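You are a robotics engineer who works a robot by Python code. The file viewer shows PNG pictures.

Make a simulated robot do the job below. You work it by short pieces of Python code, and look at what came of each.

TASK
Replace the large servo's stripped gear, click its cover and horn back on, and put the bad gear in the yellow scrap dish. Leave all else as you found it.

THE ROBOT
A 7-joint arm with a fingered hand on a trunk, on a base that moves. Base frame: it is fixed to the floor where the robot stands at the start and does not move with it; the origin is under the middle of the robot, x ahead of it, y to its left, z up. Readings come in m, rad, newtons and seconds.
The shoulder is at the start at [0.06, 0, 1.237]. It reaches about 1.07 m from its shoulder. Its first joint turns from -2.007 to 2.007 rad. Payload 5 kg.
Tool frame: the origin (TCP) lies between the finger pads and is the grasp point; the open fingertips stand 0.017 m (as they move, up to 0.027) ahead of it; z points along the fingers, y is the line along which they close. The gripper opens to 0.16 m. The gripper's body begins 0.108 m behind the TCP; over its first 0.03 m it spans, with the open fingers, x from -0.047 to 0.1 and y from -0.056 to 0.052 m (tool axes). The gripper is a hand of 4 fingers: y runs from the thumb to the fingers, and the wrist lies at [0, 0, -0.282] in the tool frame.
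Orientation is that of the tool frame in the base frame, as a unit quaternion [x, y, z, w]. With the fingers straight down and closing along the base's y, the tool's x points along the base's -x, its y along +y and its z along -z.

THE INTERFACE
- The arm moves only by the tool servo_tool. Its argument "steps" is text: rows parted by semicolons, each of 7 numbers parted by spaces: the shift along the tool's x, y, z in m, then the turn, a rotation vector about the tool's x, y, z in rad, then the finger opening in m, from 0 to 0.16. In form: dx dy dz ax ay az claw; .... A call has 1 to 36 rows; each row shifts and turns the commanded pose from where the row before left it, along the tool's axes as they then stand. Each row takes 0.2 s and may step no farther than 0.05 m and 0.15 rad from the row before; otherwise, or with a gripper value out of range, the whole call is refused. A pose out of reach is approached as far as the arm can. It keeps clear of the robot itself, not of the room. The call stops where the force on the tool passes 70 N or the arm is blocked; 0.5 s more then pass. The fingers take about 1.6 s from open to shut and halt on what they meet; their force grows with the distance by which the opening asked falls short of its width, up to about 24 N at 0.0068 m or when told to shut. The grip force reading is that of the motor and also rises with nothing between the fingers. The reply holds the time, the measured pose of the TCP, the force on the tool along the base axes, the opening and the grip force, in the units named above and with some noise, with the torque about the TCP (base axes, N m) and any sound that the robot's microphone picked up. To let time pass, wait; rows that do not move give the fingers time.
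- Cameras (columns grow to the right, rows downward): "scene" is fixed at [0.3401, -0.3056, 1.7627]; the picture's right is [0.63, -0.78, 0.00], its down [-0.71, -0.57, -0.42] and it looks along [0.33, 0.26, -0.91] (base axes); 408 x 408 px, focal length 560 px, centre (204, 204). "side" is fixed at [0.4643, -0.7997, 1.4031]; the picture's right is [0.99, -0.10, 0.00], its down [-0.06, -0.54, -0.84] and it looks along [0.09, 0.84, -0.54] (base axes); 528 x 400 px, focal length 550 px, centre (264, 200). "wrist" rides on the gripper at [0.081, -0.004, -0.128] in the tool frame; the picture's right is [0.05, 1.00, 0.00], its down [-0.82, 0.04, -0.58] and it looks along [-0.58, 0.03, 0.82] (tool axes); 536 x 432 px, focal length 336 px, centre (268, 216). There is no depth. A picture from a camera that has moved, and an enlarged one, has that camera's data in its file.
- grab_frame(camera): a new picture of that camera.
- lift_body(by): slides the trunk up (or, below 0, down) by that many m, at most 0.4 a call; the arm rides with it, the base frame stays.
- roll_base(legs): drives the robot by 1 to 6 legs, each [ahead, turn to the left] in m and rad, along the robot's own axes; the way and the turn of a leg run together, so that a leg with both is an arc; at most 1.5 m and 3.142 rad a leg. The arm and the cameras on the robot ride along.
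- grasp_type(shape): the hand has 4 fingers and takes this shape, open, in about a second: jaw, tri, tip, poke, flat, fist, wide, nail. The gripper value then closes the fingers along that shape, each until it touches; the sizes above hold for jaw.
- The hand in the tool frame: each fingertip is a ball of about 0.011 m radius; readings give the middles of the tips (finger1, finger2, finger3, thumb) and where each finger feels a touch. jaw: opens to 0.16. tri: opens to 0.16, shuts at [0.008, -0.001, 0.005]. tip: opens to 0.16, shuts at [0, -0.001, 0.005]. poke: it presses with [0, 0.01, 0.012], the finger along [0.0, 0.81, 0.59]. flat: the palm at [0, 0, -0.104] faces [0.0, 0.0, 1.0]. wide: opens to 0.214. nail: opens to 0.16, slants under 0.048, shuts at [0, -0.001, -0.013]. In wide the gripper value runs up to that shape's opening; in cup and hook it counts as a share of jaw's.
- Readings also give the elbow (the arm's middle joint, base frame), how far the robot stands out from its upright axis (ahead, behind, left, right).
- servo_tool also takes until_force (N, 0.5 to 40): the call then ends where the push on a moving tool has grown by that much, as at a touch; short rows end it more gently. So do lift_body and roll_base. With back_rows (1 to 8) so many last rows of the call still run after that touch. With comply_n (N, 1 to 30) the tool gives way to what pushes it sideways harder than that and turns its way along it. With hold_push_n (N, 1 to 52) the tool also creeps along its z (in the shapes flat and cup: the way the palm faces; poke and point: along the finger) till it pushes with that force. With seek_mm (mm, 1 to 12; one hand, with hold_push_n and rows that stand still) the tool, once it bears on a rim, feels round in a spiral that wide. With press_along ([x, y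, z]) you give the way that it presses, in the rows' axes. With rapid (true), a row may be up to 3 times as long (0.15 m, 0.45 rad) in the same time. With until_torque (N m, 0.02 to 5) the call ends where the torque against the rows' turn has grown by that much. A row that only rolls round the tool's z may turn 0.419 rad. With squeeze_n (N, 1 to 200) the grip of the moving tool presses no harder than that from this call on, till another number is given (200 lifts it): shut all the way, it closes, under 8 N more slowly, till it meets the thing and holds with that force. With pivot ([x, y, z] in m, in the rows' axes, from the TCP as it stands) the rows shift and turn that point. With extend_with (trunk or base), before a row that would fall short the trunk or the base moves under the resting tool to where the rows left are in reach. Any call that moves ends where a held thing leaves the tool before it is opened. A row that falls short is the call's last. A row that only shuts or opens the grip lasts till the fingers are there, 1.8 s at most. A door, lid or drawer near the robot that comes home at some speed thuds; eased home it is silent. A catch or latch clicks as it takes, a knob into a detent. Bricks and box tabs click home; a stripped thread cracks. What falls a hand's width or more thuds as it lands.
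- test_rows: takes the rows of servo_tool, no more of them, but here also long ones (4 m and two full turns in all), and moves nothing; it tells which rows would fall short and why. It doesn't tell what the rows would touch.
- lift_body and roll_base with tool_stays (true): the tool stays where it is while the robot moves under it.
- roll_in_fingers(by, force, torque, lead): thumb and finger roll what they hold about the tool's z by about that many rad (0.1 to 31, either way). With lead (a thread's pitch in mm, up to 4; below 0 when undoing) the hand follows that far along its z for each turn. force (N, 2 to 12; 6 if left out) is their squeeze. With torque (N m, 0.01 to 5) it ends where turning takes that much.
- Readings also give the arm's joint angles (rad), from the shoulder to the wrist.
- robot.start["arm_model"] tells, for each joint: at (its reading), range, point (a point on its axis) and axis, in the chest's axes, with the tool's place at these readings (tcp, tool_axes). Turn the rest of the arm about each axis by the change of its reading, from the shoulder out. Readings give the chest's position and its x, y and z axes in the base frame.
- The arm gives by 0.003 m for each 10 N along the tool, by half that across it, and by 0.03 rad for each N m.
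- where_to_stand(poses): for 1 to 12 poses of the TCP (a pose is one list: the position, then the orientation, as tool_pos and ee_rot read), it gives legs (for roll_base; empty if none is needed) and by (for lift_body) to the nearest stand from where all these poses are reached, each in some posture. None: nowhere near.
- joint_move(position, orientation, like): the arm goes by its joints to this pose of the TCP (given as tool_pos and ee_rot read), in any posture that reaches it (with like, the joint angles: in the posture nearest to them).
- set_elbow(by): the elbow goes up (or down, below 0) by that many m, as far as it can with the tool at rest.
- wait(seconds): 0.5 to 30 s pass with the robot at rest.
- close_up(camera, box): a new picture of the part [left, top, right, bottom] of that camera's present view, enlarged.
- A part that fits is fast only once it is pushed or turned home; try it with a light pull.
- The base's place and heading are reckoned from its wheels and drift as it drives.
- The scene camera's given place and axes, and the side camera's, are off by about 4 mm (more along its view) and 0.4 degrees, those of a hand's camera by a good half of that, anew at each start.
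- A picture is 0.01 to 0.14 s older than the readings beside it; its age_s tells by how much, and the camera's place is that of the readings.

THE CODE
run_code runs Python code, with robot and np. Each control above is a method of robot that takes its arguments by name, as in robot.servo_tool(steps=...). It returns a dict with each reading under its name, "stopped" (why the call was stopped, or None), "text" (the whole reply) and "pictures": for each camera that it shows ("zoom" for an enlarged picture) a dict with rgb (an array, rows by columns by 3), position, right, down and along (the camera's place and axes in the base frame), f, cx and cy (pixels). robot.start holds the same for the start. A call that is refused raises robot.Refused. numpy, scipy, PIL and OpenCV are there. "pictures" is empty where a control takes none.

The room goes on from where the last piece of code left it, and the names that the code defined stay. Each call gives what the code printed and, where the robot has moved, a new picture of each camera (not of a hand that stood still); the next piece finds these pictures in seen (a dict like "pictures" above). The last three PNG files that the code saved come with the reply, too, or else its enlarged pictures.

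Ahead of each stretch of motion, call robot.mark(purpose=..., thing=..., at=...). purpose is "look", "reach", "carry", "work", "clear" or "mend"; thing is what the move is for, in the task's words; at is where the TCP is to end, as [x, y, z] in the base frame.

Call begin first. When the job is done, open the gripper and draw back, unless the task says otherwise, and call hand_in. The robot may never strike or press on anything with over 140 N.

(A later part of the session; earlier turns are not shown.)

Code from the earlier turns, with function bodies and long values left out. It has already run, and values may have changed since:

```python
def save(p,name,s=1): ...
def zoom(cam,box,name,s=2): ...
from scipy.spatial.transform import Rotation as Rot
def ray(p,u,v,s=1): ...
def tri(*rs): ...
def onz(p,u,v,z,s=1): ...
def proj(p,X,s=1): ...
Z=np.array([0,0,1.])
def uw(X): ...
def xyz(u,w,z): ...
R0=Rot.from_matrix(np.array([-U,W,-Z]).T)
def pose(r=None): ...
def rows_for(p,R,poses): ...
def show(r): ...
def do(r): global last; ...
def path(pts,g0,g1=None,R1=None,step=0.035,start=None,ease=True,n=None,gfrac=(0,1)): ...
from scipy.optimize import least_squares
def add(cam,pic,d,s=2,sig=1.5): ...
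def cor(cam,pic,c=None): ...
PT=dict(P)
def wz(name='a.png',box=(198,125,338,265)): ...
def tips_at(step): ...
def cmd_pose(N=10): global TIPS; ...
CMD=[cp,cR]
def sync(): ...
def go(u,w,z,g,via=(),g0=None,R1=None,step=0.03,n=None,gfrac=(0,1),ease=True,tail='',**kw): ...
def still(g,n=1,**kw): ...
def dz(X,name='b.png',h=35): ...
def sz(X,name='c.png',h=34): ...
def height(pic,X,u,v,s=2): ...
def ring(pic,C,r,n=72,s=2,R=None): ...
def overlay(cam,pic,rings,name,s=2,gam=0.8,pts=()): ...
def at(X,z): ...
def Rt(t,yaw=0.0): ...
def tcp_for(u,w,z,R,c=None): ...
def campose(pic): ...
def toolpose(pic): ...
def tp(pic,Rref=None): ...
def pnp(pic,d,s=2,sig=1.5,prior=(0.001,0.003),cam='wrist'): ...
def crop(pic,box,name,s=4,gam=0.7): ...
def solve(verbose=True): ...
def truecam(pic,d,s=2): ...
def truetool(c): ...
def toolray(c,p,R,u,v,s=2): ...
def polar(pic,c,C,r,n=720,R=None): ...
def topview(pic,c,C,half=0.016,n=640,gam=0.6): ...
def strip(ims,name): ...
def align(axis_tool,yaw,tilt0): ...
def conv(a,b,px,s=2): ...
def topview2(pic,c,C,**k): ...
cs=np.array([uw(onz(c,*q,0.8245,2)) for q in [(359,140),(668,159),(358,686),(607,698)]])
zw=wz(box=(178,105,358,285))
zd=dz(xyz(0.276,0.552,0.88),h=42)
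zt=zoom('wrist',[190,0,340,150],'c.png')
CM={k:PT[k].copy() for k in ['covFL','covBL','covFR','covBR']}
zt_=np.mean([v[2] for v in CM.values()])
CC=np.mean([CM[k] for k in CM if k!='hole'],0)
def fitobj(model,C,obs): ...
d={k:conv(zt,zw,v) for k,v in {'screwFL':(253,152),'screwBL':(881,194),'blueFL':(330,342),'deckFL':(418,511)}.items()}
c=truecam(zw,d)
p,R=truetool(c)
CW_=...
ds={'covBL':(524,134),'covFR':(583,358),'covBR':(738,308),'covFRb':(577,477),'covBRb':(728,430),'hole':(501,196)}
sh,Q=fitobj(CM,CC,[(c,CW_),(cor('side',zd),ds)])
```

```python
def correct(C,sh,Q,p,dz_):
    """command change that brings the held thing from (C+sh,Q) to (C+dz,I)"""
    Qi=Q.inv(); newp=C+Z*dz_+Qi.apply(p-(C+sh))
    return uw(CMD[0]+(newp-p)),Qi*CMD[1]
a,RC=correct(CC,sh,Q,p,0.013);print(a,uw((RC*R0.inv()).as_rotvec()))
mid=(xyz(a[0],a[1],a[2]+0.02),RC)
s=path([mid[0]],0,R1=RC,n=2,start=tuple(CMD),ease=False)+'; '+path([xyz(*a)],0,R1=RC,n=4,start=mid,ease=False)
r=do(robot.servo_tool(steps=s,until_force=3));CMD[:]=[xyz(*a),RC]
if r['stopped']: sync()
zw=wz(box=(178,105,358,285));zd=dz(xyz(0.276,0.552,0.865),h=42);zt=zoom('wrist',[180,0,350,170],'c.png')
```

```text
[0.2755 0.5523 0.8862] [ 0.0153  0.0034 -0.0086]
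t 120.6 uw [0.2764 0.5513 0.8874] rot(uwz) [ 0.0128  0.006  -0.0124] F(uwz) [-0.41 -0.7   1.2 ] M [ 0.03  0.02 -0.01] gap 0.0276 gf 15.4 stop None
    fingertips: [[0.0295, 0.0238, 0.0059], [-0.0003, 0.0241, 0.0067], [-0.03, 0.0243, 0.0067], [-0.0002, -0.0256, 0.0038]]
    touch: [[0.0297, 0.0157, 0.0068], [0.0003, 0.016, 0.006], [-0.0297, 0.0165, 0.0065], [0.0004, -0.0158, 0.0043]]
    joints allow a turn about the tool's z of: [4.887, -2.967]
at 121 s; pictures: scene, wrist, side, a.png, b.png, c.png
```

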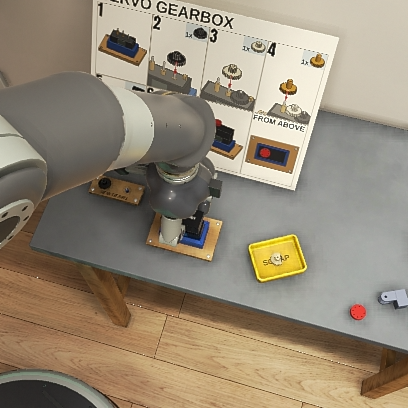

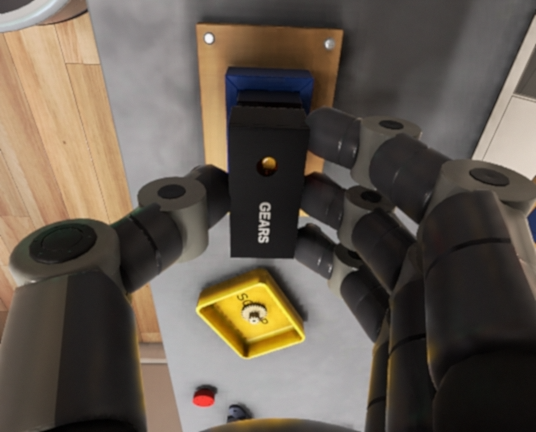

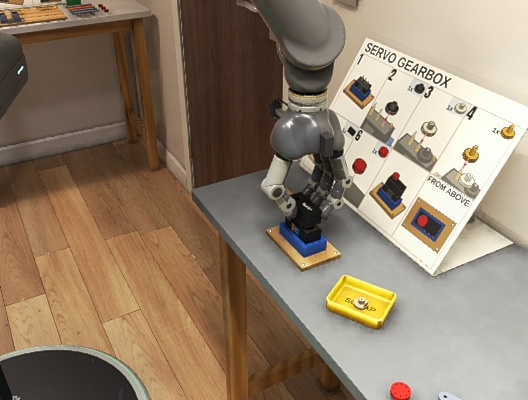

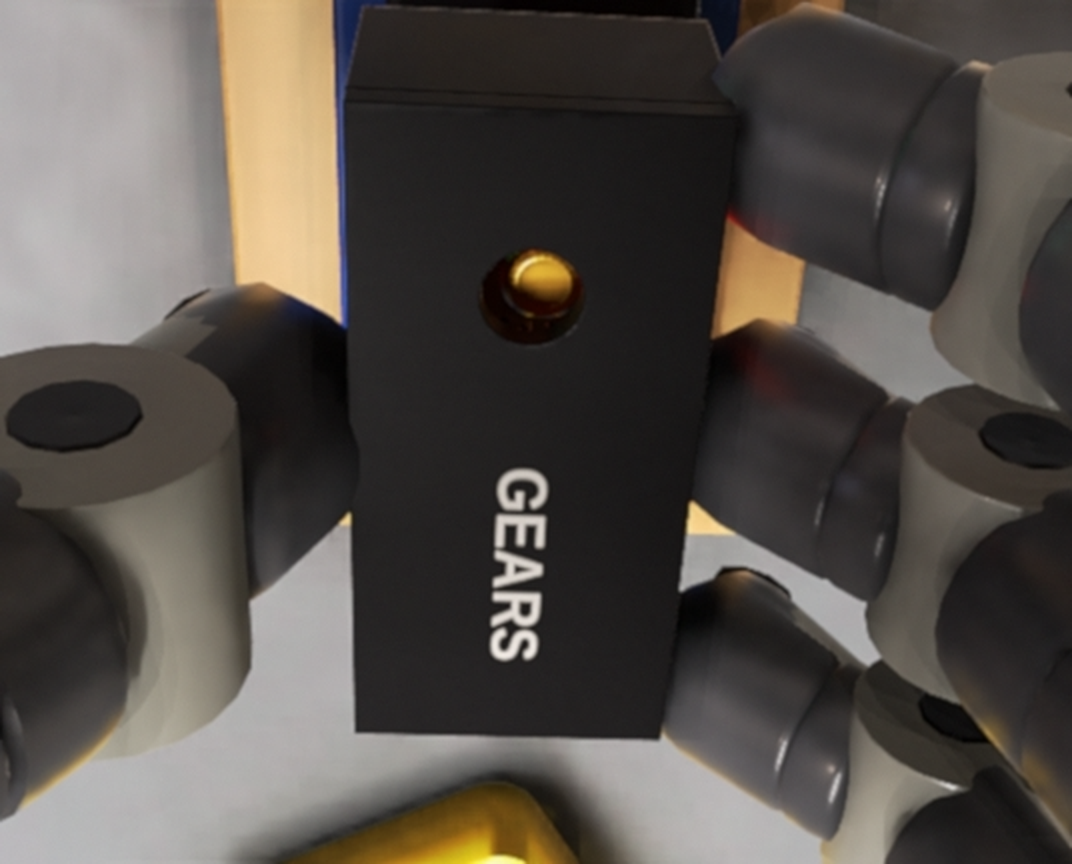

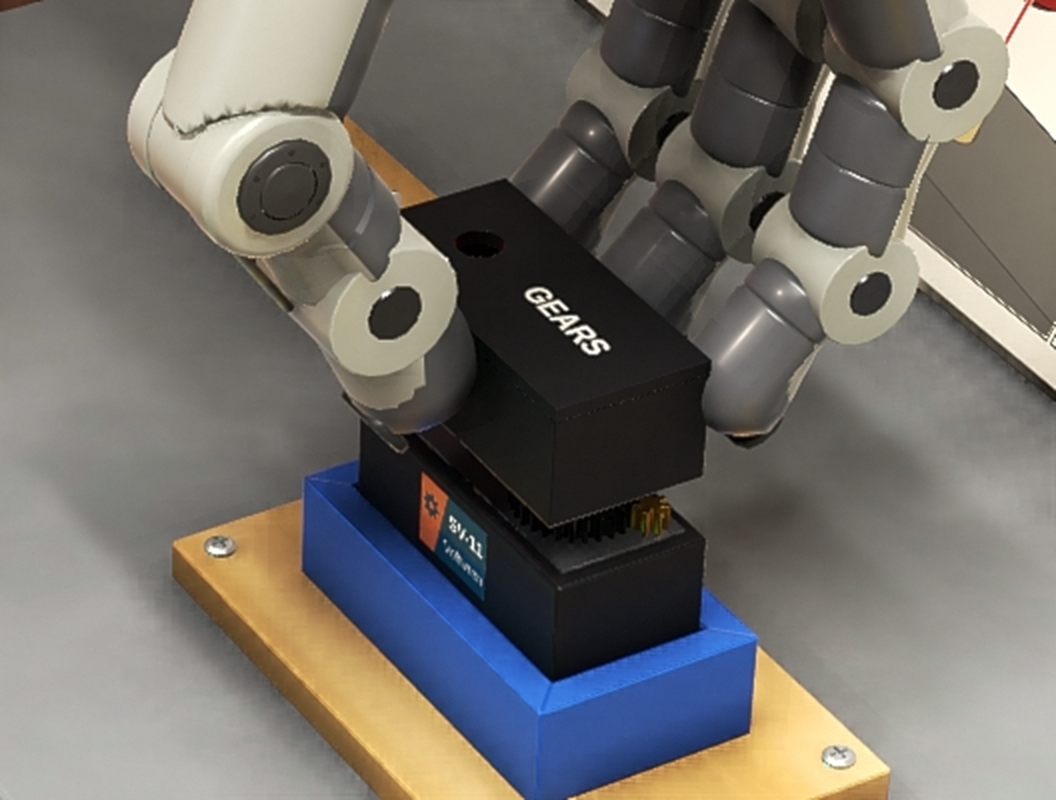

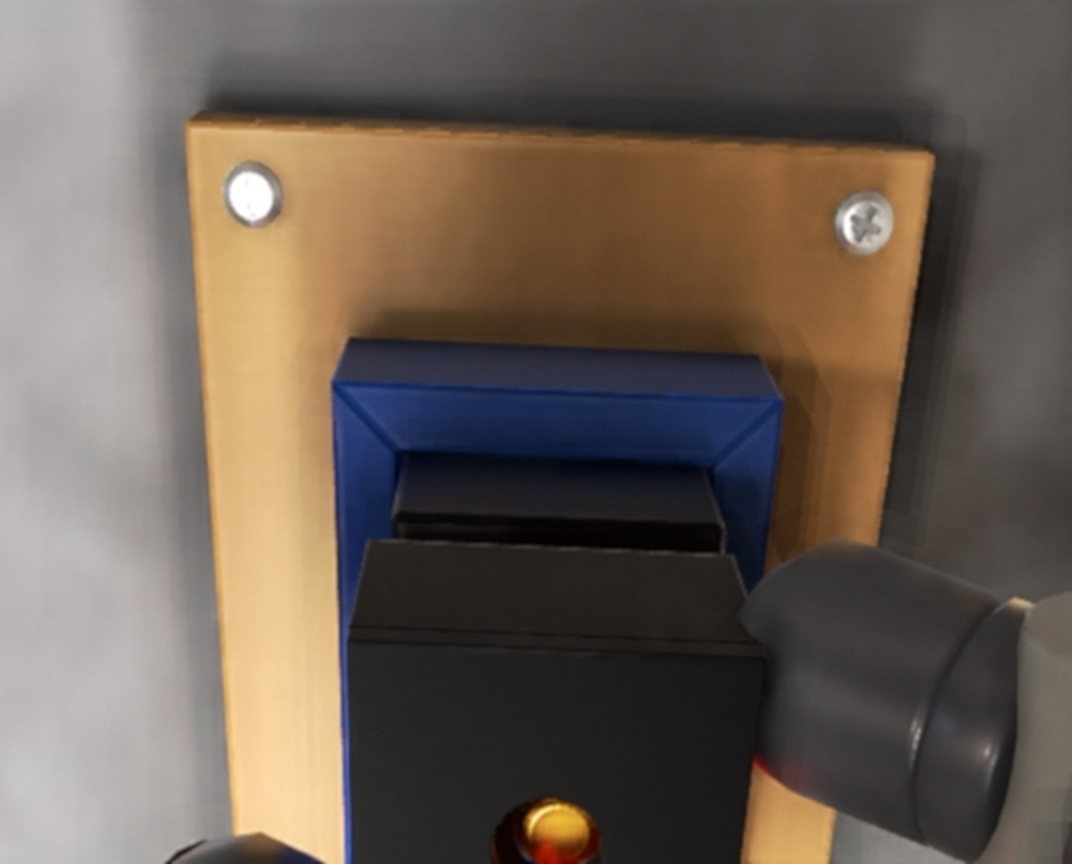

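```python
d={k:conv(zt,zw,v) for k,v in {'screwFL':(253,195),'screwBL':(864,223),'blueFL':(332,381)}.items()}
c=truecam(zw,d);p,R=truetool(c)
print('shaft',uw(onz(c,544,278,0.8835,2)))
ds={'covBL':(506,179),'covFR':(556,409),'covBR':(711,359),'covFRb':(551,528),'covBRb':(702,480),'hole':(480,243)}
sh,Q=fitobj(CM,CC,[(c,CW_),(cor('side',zd),ds)])
```

```text
pnp [ 0.0006  0.0001  0.0002  0.0006  0.0014 -0.0017] 1.2
true tool [0.2756 0.5512 0.8863] rot [ 0.0157  0.0054 -0.0112] | cmd [0.2755 0.5523 0.8862] [ 0.0153  0.0034 -0.0086]
shaft [0.2584 0.5526 0.8835]
shift [-0.0012 -0.0011  0.0131] rot [-0.003   0.0017 -0.0078] maxres 3.0
at 121 s; pictures: none, as the robot has not moved
```

```python
a,RC=correct(CC,sh*np.array([0.9,0.9,1]),Rot.from_rotvec(Q.as_rotvec()*0.7),p,0.0105);print(a)
go(*a,0.0,R1=RC,n=2,ease=False,until_force=3)
zw=wz(box=(178,105,358,285));zd=dz(xyz(0.276,0.552,0.865),h=42);zt=zoom('wrist',[180,0,350,170],'c.png')
```

```text
[0.2766 0.5533 0.8835]
t 121.3 uw [0.2766 0.5525 0.882 ] rot(uwz) [ 0.0156  0.0055 -0.0035] F(uwz) [0.22 0.01 0.3 ] M [-0.004 -0.009 -0.02 ] gap 0.0276 gf 16.0 stop None
    fingertips: [[0.0295, 0.0238, 0.0059], [-0.0003, 0.0241, 0.0067], [-0.03, 0.0243, 0.0067], [-0.0002, -0.0256, 0.0038]]
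    touch: [[0.0299, 0.0157, 0.0061], [-0.0005, 0.0162, 0.006], [-0.0297, 0.0158, 0.0052], [0.0, -0.0159, 0.0037]]
    joints allow a turn about the tool's z of: [4.887, -2.967]
at 121 s; pictures: scene, wrist, side, a.png, b.png, c.png
```

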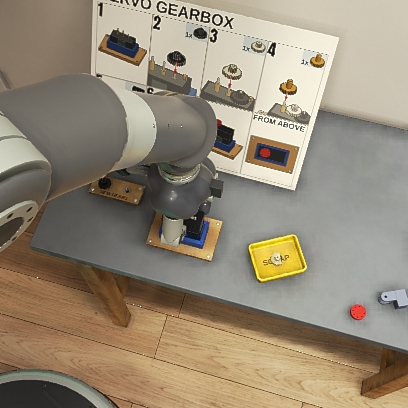

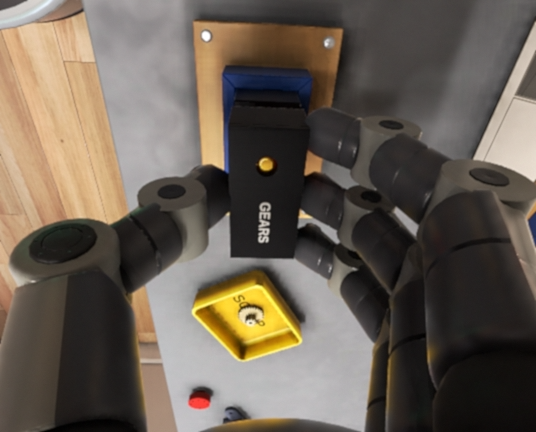

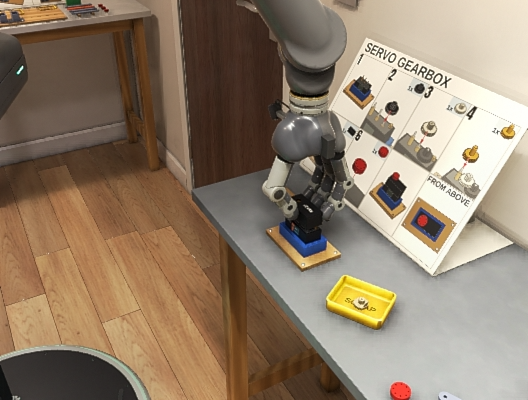

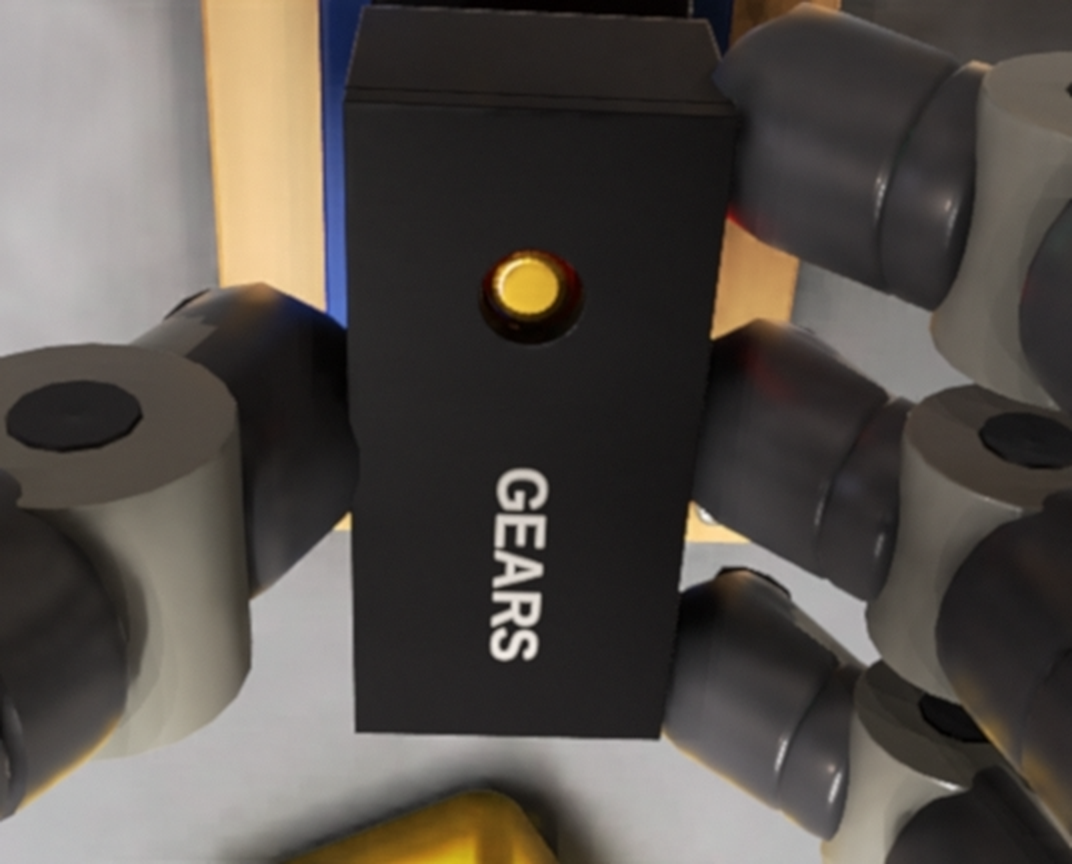

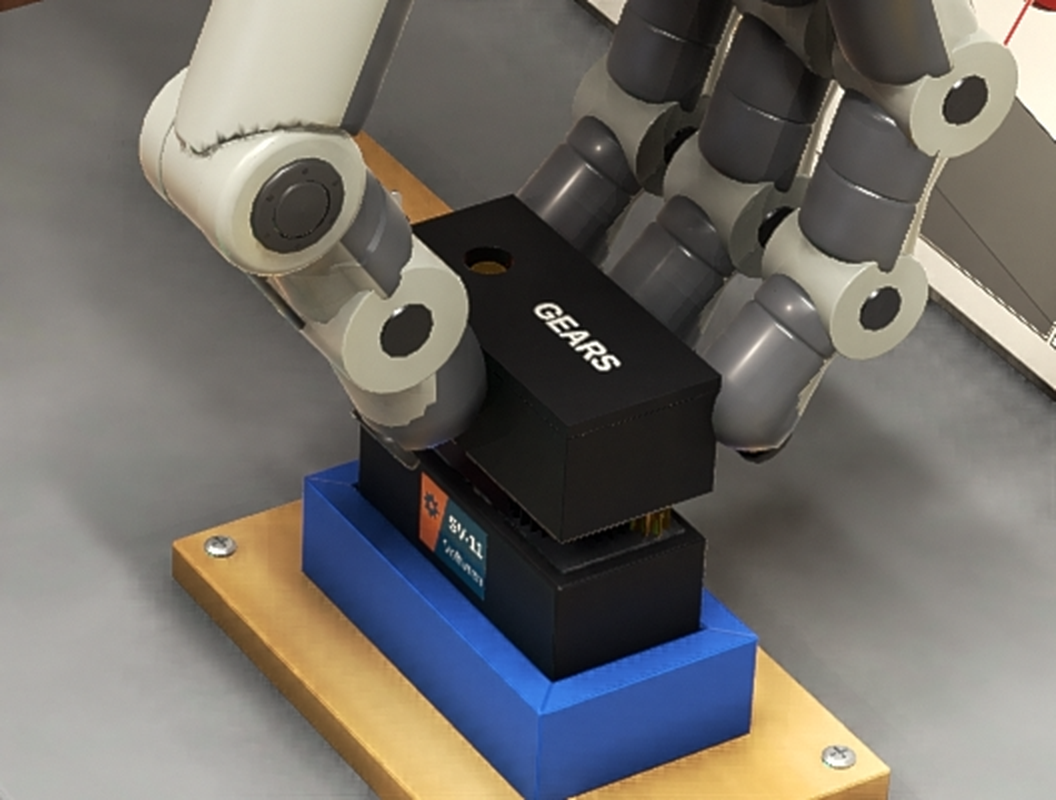

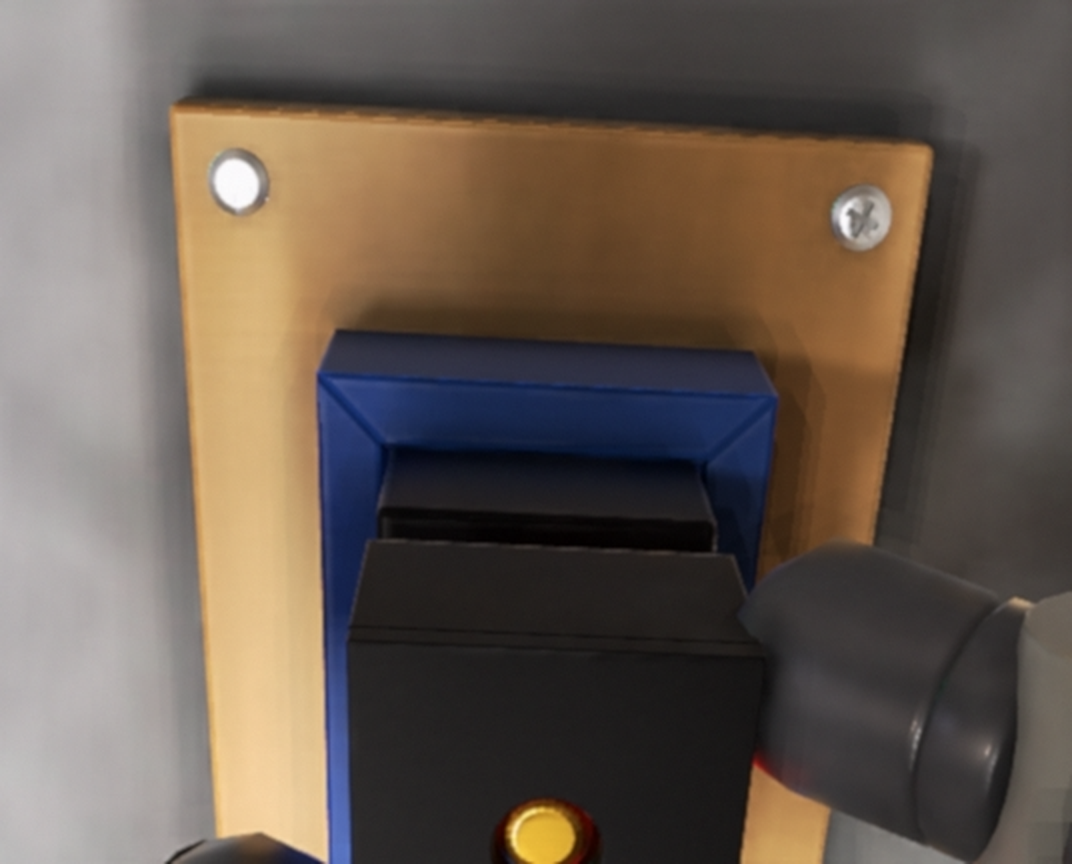

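```python
d={k:conv(zt,zw,v) for k,v in {'screwFL':(239,182),'screwBL':(861,218),'blueFL':(317,373)}.items()}
c=truecam(zw,d);p,R=truetool(c)
print('shaft',uw(onz(c,528,286,0.8835,2)))
ds={'covBL':(514,194),'covFR':(568,425),'covBR':(721,374),'covFRb':(561,542),'covBRb':(713,493),'hole':(489,260)}
sh,Q=fitobj(CM,CC,[(c,CW_),(cor('side',zd),ds)])
```

```text
pnp [ 0.0007  0.0004  0.0005 -0.0004  0.0013 -0.0014] 0.8
true tool [0.2768 0.5529 0.8831] rot [ 0.0139  0.0051 -0.0008] | cmd [0.2766 0.5533 0.8835] [ 0.0174  0.0022 -0.0031]
shaft [0.2589 0.5526 0.8835]
shift [-0.0001  0.0005  0.01  ] rot [-0.0056  0.0017  0.0014] maxres 2.7
at 121 s; pictures: none, as the robot has not moved
```

```python
a=uw(CMD[0])+np.array([0.0001,-0.0004,-0.012])
go(*a,0.0,R1=RC,n=8,ease=False,until_force=4)
zw=wz(box=(178,105,358,285));zd=dz(xyz(0.276,0.552,0.865),h=42)
```

```text
t 123.2 uw [0.2772 0.5536 0.8736] rot(uwz) [ 0.0156  0.0055 -0.0035] F(uwz) [-0.5  -0.66  2.  ] M [-0.005  0.013  0.02 ] gap 0.0275 gf 15.8 stop None
    fingertips: [[0.0295, 0.0238, 0.0059], [-0.0003, 0.0241, 0.0067], [-0.03, 0.0243, 0.0067], [-0.0002, -0.0256, 0.0038]]
    touch: [[0.0304, 0.0158, 0.0061], [0.0001, 0.0159, 0.0064], [-0.03, 0.0164, 0.0051], [0.0, -0.0157, 0.0038]]
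    joints allow a turn about the tool's z of: [4.712, -2.967]
    heard: snap
at 123 s; pictures: scene, wrist, side, a.png, b.png
```

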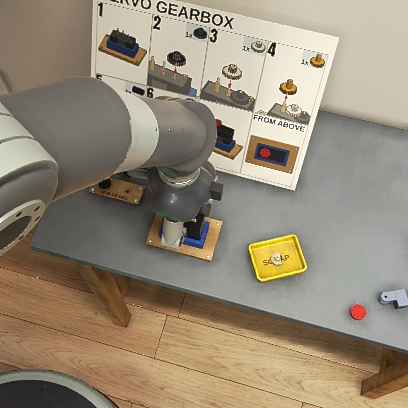

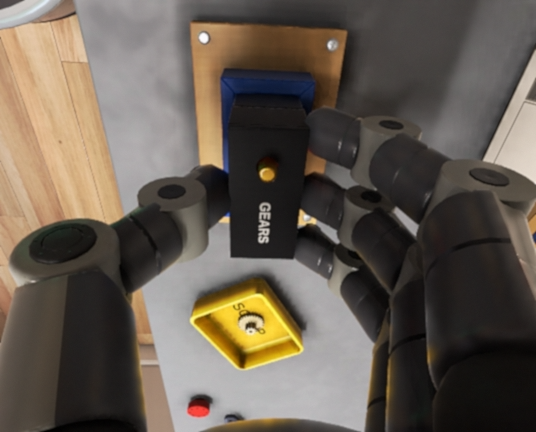

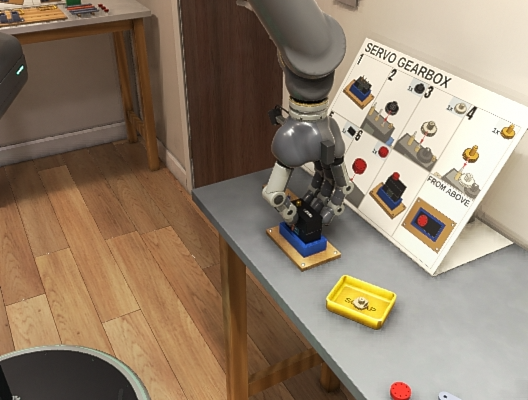

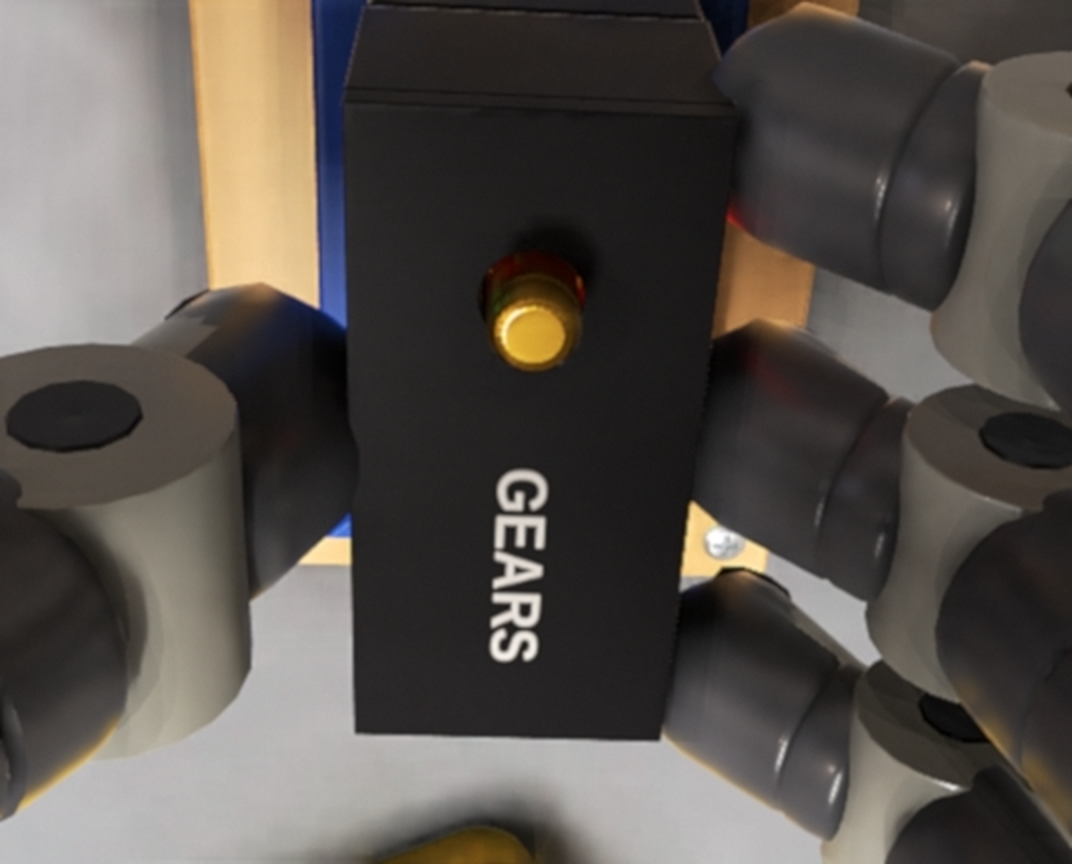

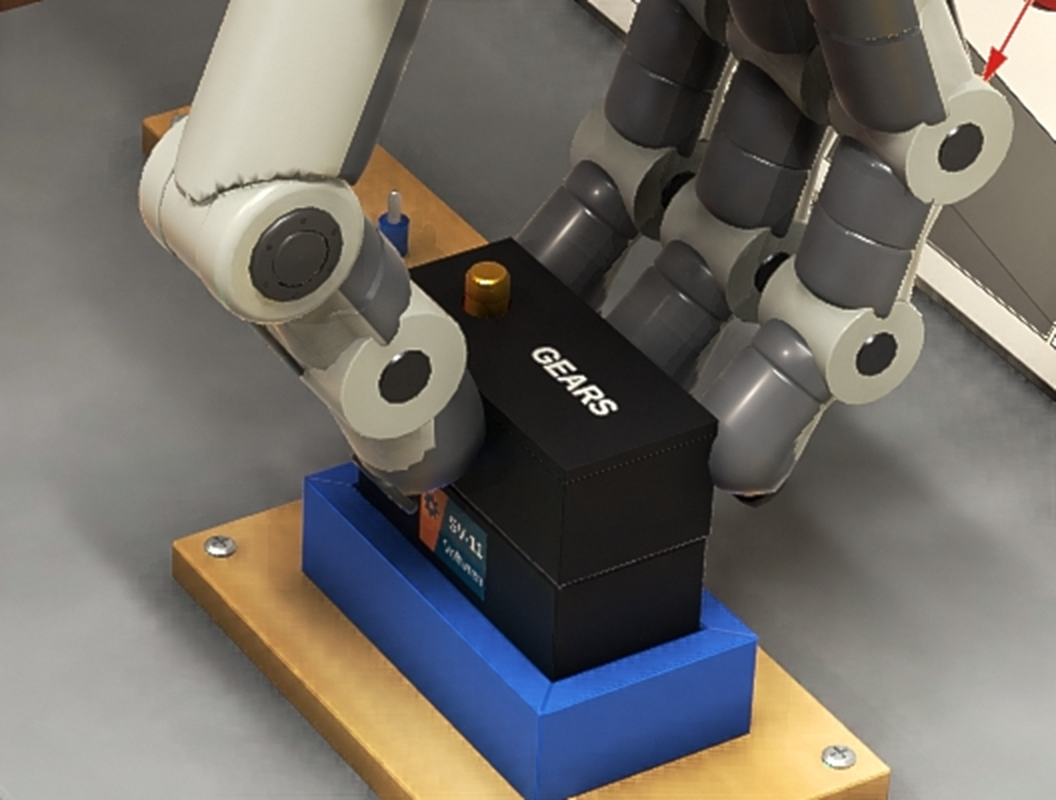

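```python
a=uw(CMD[0])
robot.mark(purpose='work',thing='cover',at=list(xyz(a[0],a[1],a[2]-0.003)))
go(a[0],a[1],a[2]-0.004,0.0,R1=RC,n=4,ease=False,until_force=8,tail='; 0 0 0 0 0 0 0; 0 0 0 0 0 0 0')
zd=dz(xyz(0.276,0.552,0.865),h=42)
cs=cor('side',zd)
for k in ['covBL','covFR','covBR','covFRb']: print(k,proj(cs,PT[k],2))
```

```text
t 124.5 uw [0.2772 0.5516 0.8731] rot(uwz) [ 0.0161  0.001  -0.0035] F(uwz) [ 0.37 -0.16  0.5 ] M [-0.004 -0.009  0.02 ] gap 0.0279 gf 15.9 stop stopped in row 4: the force on the tool changed by as much as was asked; the commanded pose now lies on the row's line, as far along as the tool got
    fingertips: [[0.0295, 0.0238, 0.0059], [-0.0003, 0.0241, 0.0067], [-0.03, 0.0243, 0.0067], [-0.0002, -0.0256, 0.0038]]
    touch: [[0.0298, 0.0166, 0.0054], [-0.0002, 0.0163, 0.0058], [-0.0304, 0.0159, 0.0059], [0.0009, -0.016, 0.0031]]
    joints allow a turn about the tool's z of: [4.712, -2.967]
    stopped in row 4: the force on the tool changed by as much as was asked; the commanded pose now lies on the row's line, as far along as the tool got
cmd [0.2767 0.5526 0.8723] [ 0.0174  0.0027 -0.0033] 0.23
covBL [509.8465 240.1416]
covFR [564.5815 474.3647]
covBR [717.4908 423.5003]
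covFRb [559.1903 588.4649]
at 124 s; pictures: scene, wrist, side, b.png
```

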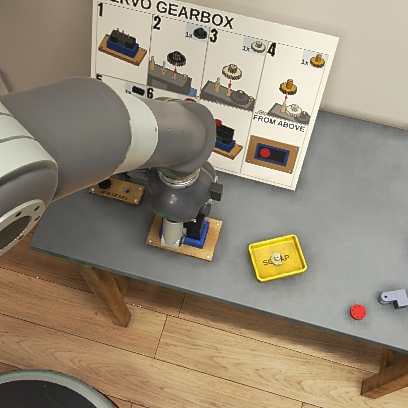

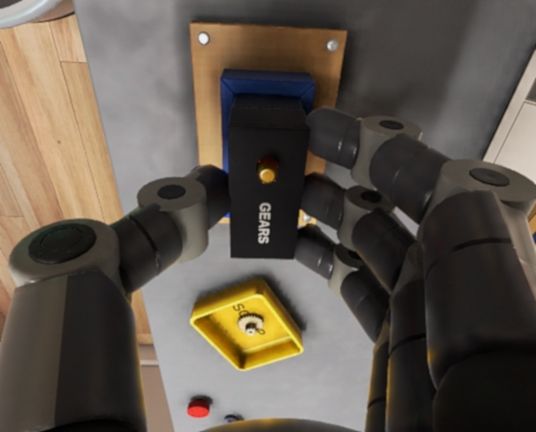

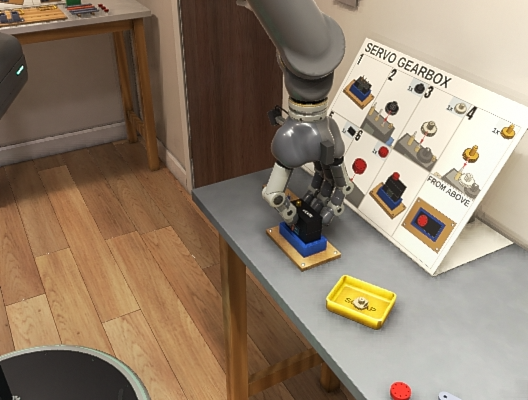

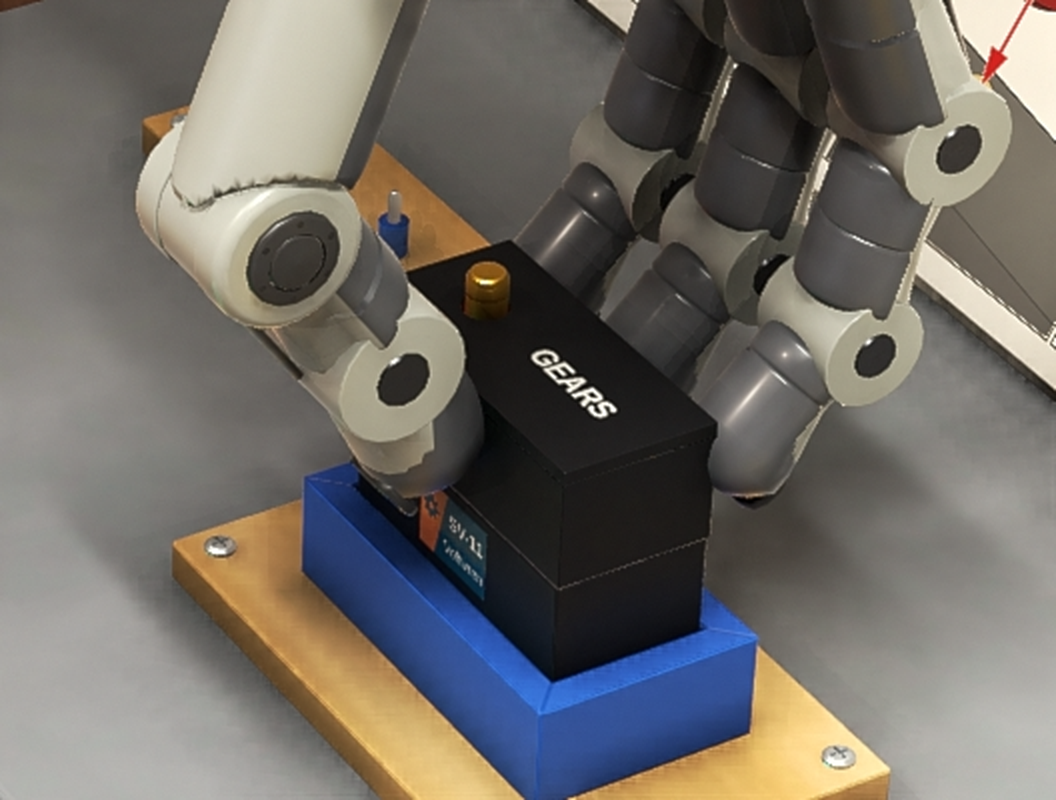

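```python
a=uw(CMD[0])
robot.mark(purpose='work',thing='cover',at=list(xyz(a[0],a[1],a[2]+0.0015)))
go(a[0],a[1],a[2]+0.0016,0.0,R1=RC,n=2,ease=False,tail='; 0 0 0 0 0 0 0; 0 0 0 0 0 0 0; 0 0 0 0 0 0 0')
zd=dz(xyz(0.276,0.552,0.865),h=42)
```

```text
t 125.5 uw [0.2771 0.5516 0.8733] rot(uwz) [ 0.0161  0.001  -0.0035] F(uwz) [ 2.94  0.26 -1.5 ] M [ 0.054 -0.001  0.   ] gap 0.0279 gf 15.9 stop None
    mean force: [1.83, -2.12, -1.04]
    fingertips: [[0.0295, 0.0238, 0.0059], [-0.0003, 0.0241, 0.0067], [-0.03, 0.0243, 0.0067], [-0.0002, -0.0256, 0.0038]]
    touch: [[0.0299, 0.0167, 0.0051], [0.0001, 0.0161, 0.0062], [-0.0307, 0.0162, 0.0052], [0.0, -0.0163, 0.0038]]
    joints allow a turn about the tool's z of: [4.712, -2.967]
at 126 s; pictures: scene, wrist, side, b.png
```

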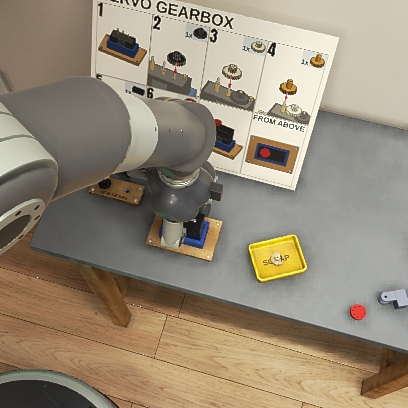

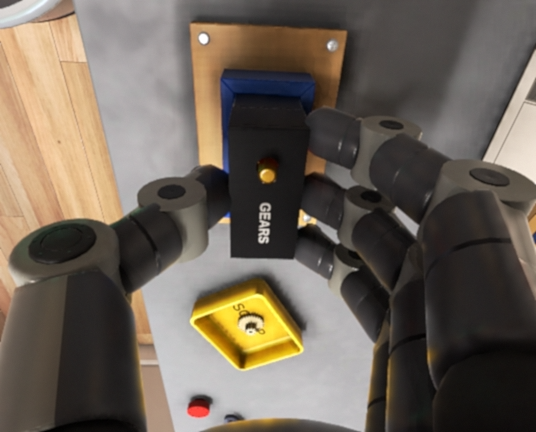

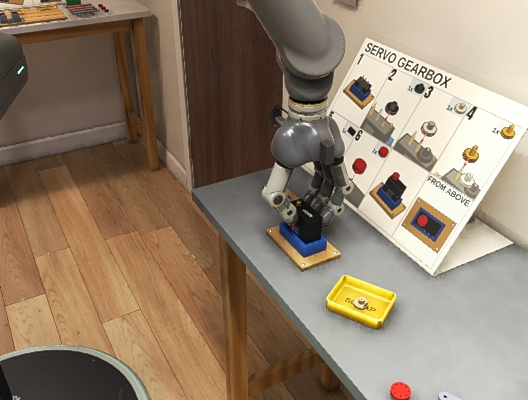

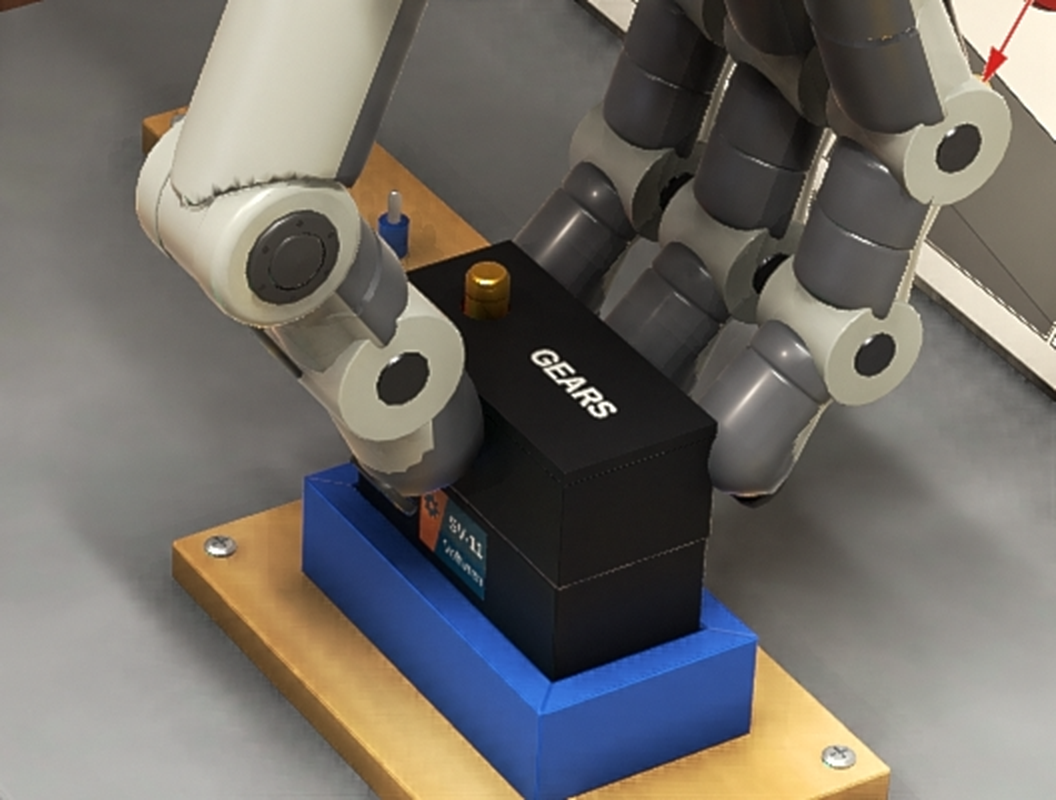

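```python
a=uw(CMD[0])
robot.mark(purpose='clear',thing='cover',at=list(xyz(0.40,0.53,0.925)))
go(a[0],a[1],a[2]-0.0012,0.03,R1=RC,n=1,tail='; 0 0 0 0 0 0 0.037; 0 0 0 0 0 0 0.046')
go(0.42,0.525,0.925,0.09,g0=0.046,via=[(a[0],a[1],0.935)],gfrac=(0.25,1),n=8)
zdC=dz(xyz(0.276,0.552,0.865),'c.png',h=42)
robot.mark(purpose='reach',thing='horn',at=list(xyz(0.606,0.4925,0.803)))
do(robot.grasp_type(shape='nail'))
go(0.606,0.4925,0.826,0.036,g0=0.16,via=[(0.606,0.4925,0.90)],gfrac=(0,0.3),n=13)
zw=wz(box=(178,105,358,285));zd=dz(xyz(0.606,0.492,0.82),h=45)
```

```text
t 127.2 uw [0.2763 0.5513 0.872 ] rot(uwz) [ 0.0161  0.001  -0.0035] F(uwz) [0.08 0.18 0.4 ] M [ 0.032 -0.003 -0.04 ] gap 0.045 gf 0.1 stop None
    mean force: [0.02, -0.18, -0.1]
    fingertips: [[0.0295, 0.0332, 0.0064], [0.0002, 0.0333, 0.0064], [-0.0297, 0.0326, 0.0065], [-0.0001, -0.0347, 0.0041]]
    joints allow a turn about the tool's z of: [4.712, -2.967]
t 129.3 uw [0.4188 0.5253 0.9246] rot(uwz) [ 0.0028 -0.0006 -0.0024] F(uwz) [-0.3   0.57  1.6 ] M [-0.007  0.035 -0.03 ] gap 0.0893 gf 0.1 stop None
    fingertips: [[0.0295, 0.055, 0.0069], [0.0, 0.0543, 0.0064], [-0.0301, 0.0549, 0.0073], [0.0003, -0.0568, 0.0036]]
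    joints allow a turn about the tool's z of: [5.236, -2.443]
t 130.2 uw [0.4188 0.5253 0.9247] rot(uwz) [ 0.0039 -0.0022 -0.0024] F(uwz) [ 0.87 -0.26 -0.5 ] M [-0.004 -0.009 -0.04 ] gap 0.1591 gf 0.0 stop None
    fingertips: [[0.0302, 0.1211, -0.0117], [0.0002, 0.0899, 0.0073], [-0.0301, 0.1179, -0.0094], [0.0003, -0.0882, 0.0067]]
t 133.3 uw [0.6065 0.4939 0.8248] rot(uwz) [-0.0011  0.0017 -0.0008] F(uwz) [-0.34 -0.29 -0.4 ] M [ 0.012  0.028 -0.05 ] gap 0.0367 gf 0.0 stop None
    fingertips: [[0.0299, 0.1209, -0.0106], [0.0004, 0.0286, -0.0116], [-0.0294, 0.1245, -0.0151], [0.0007, -0.0314, -0.0142]]
    joints allow a turn about the tool's z of: [4.712, -1.92]
at 133 s; pictures: scene, wrist, side, c.png, a.png, b.png
```

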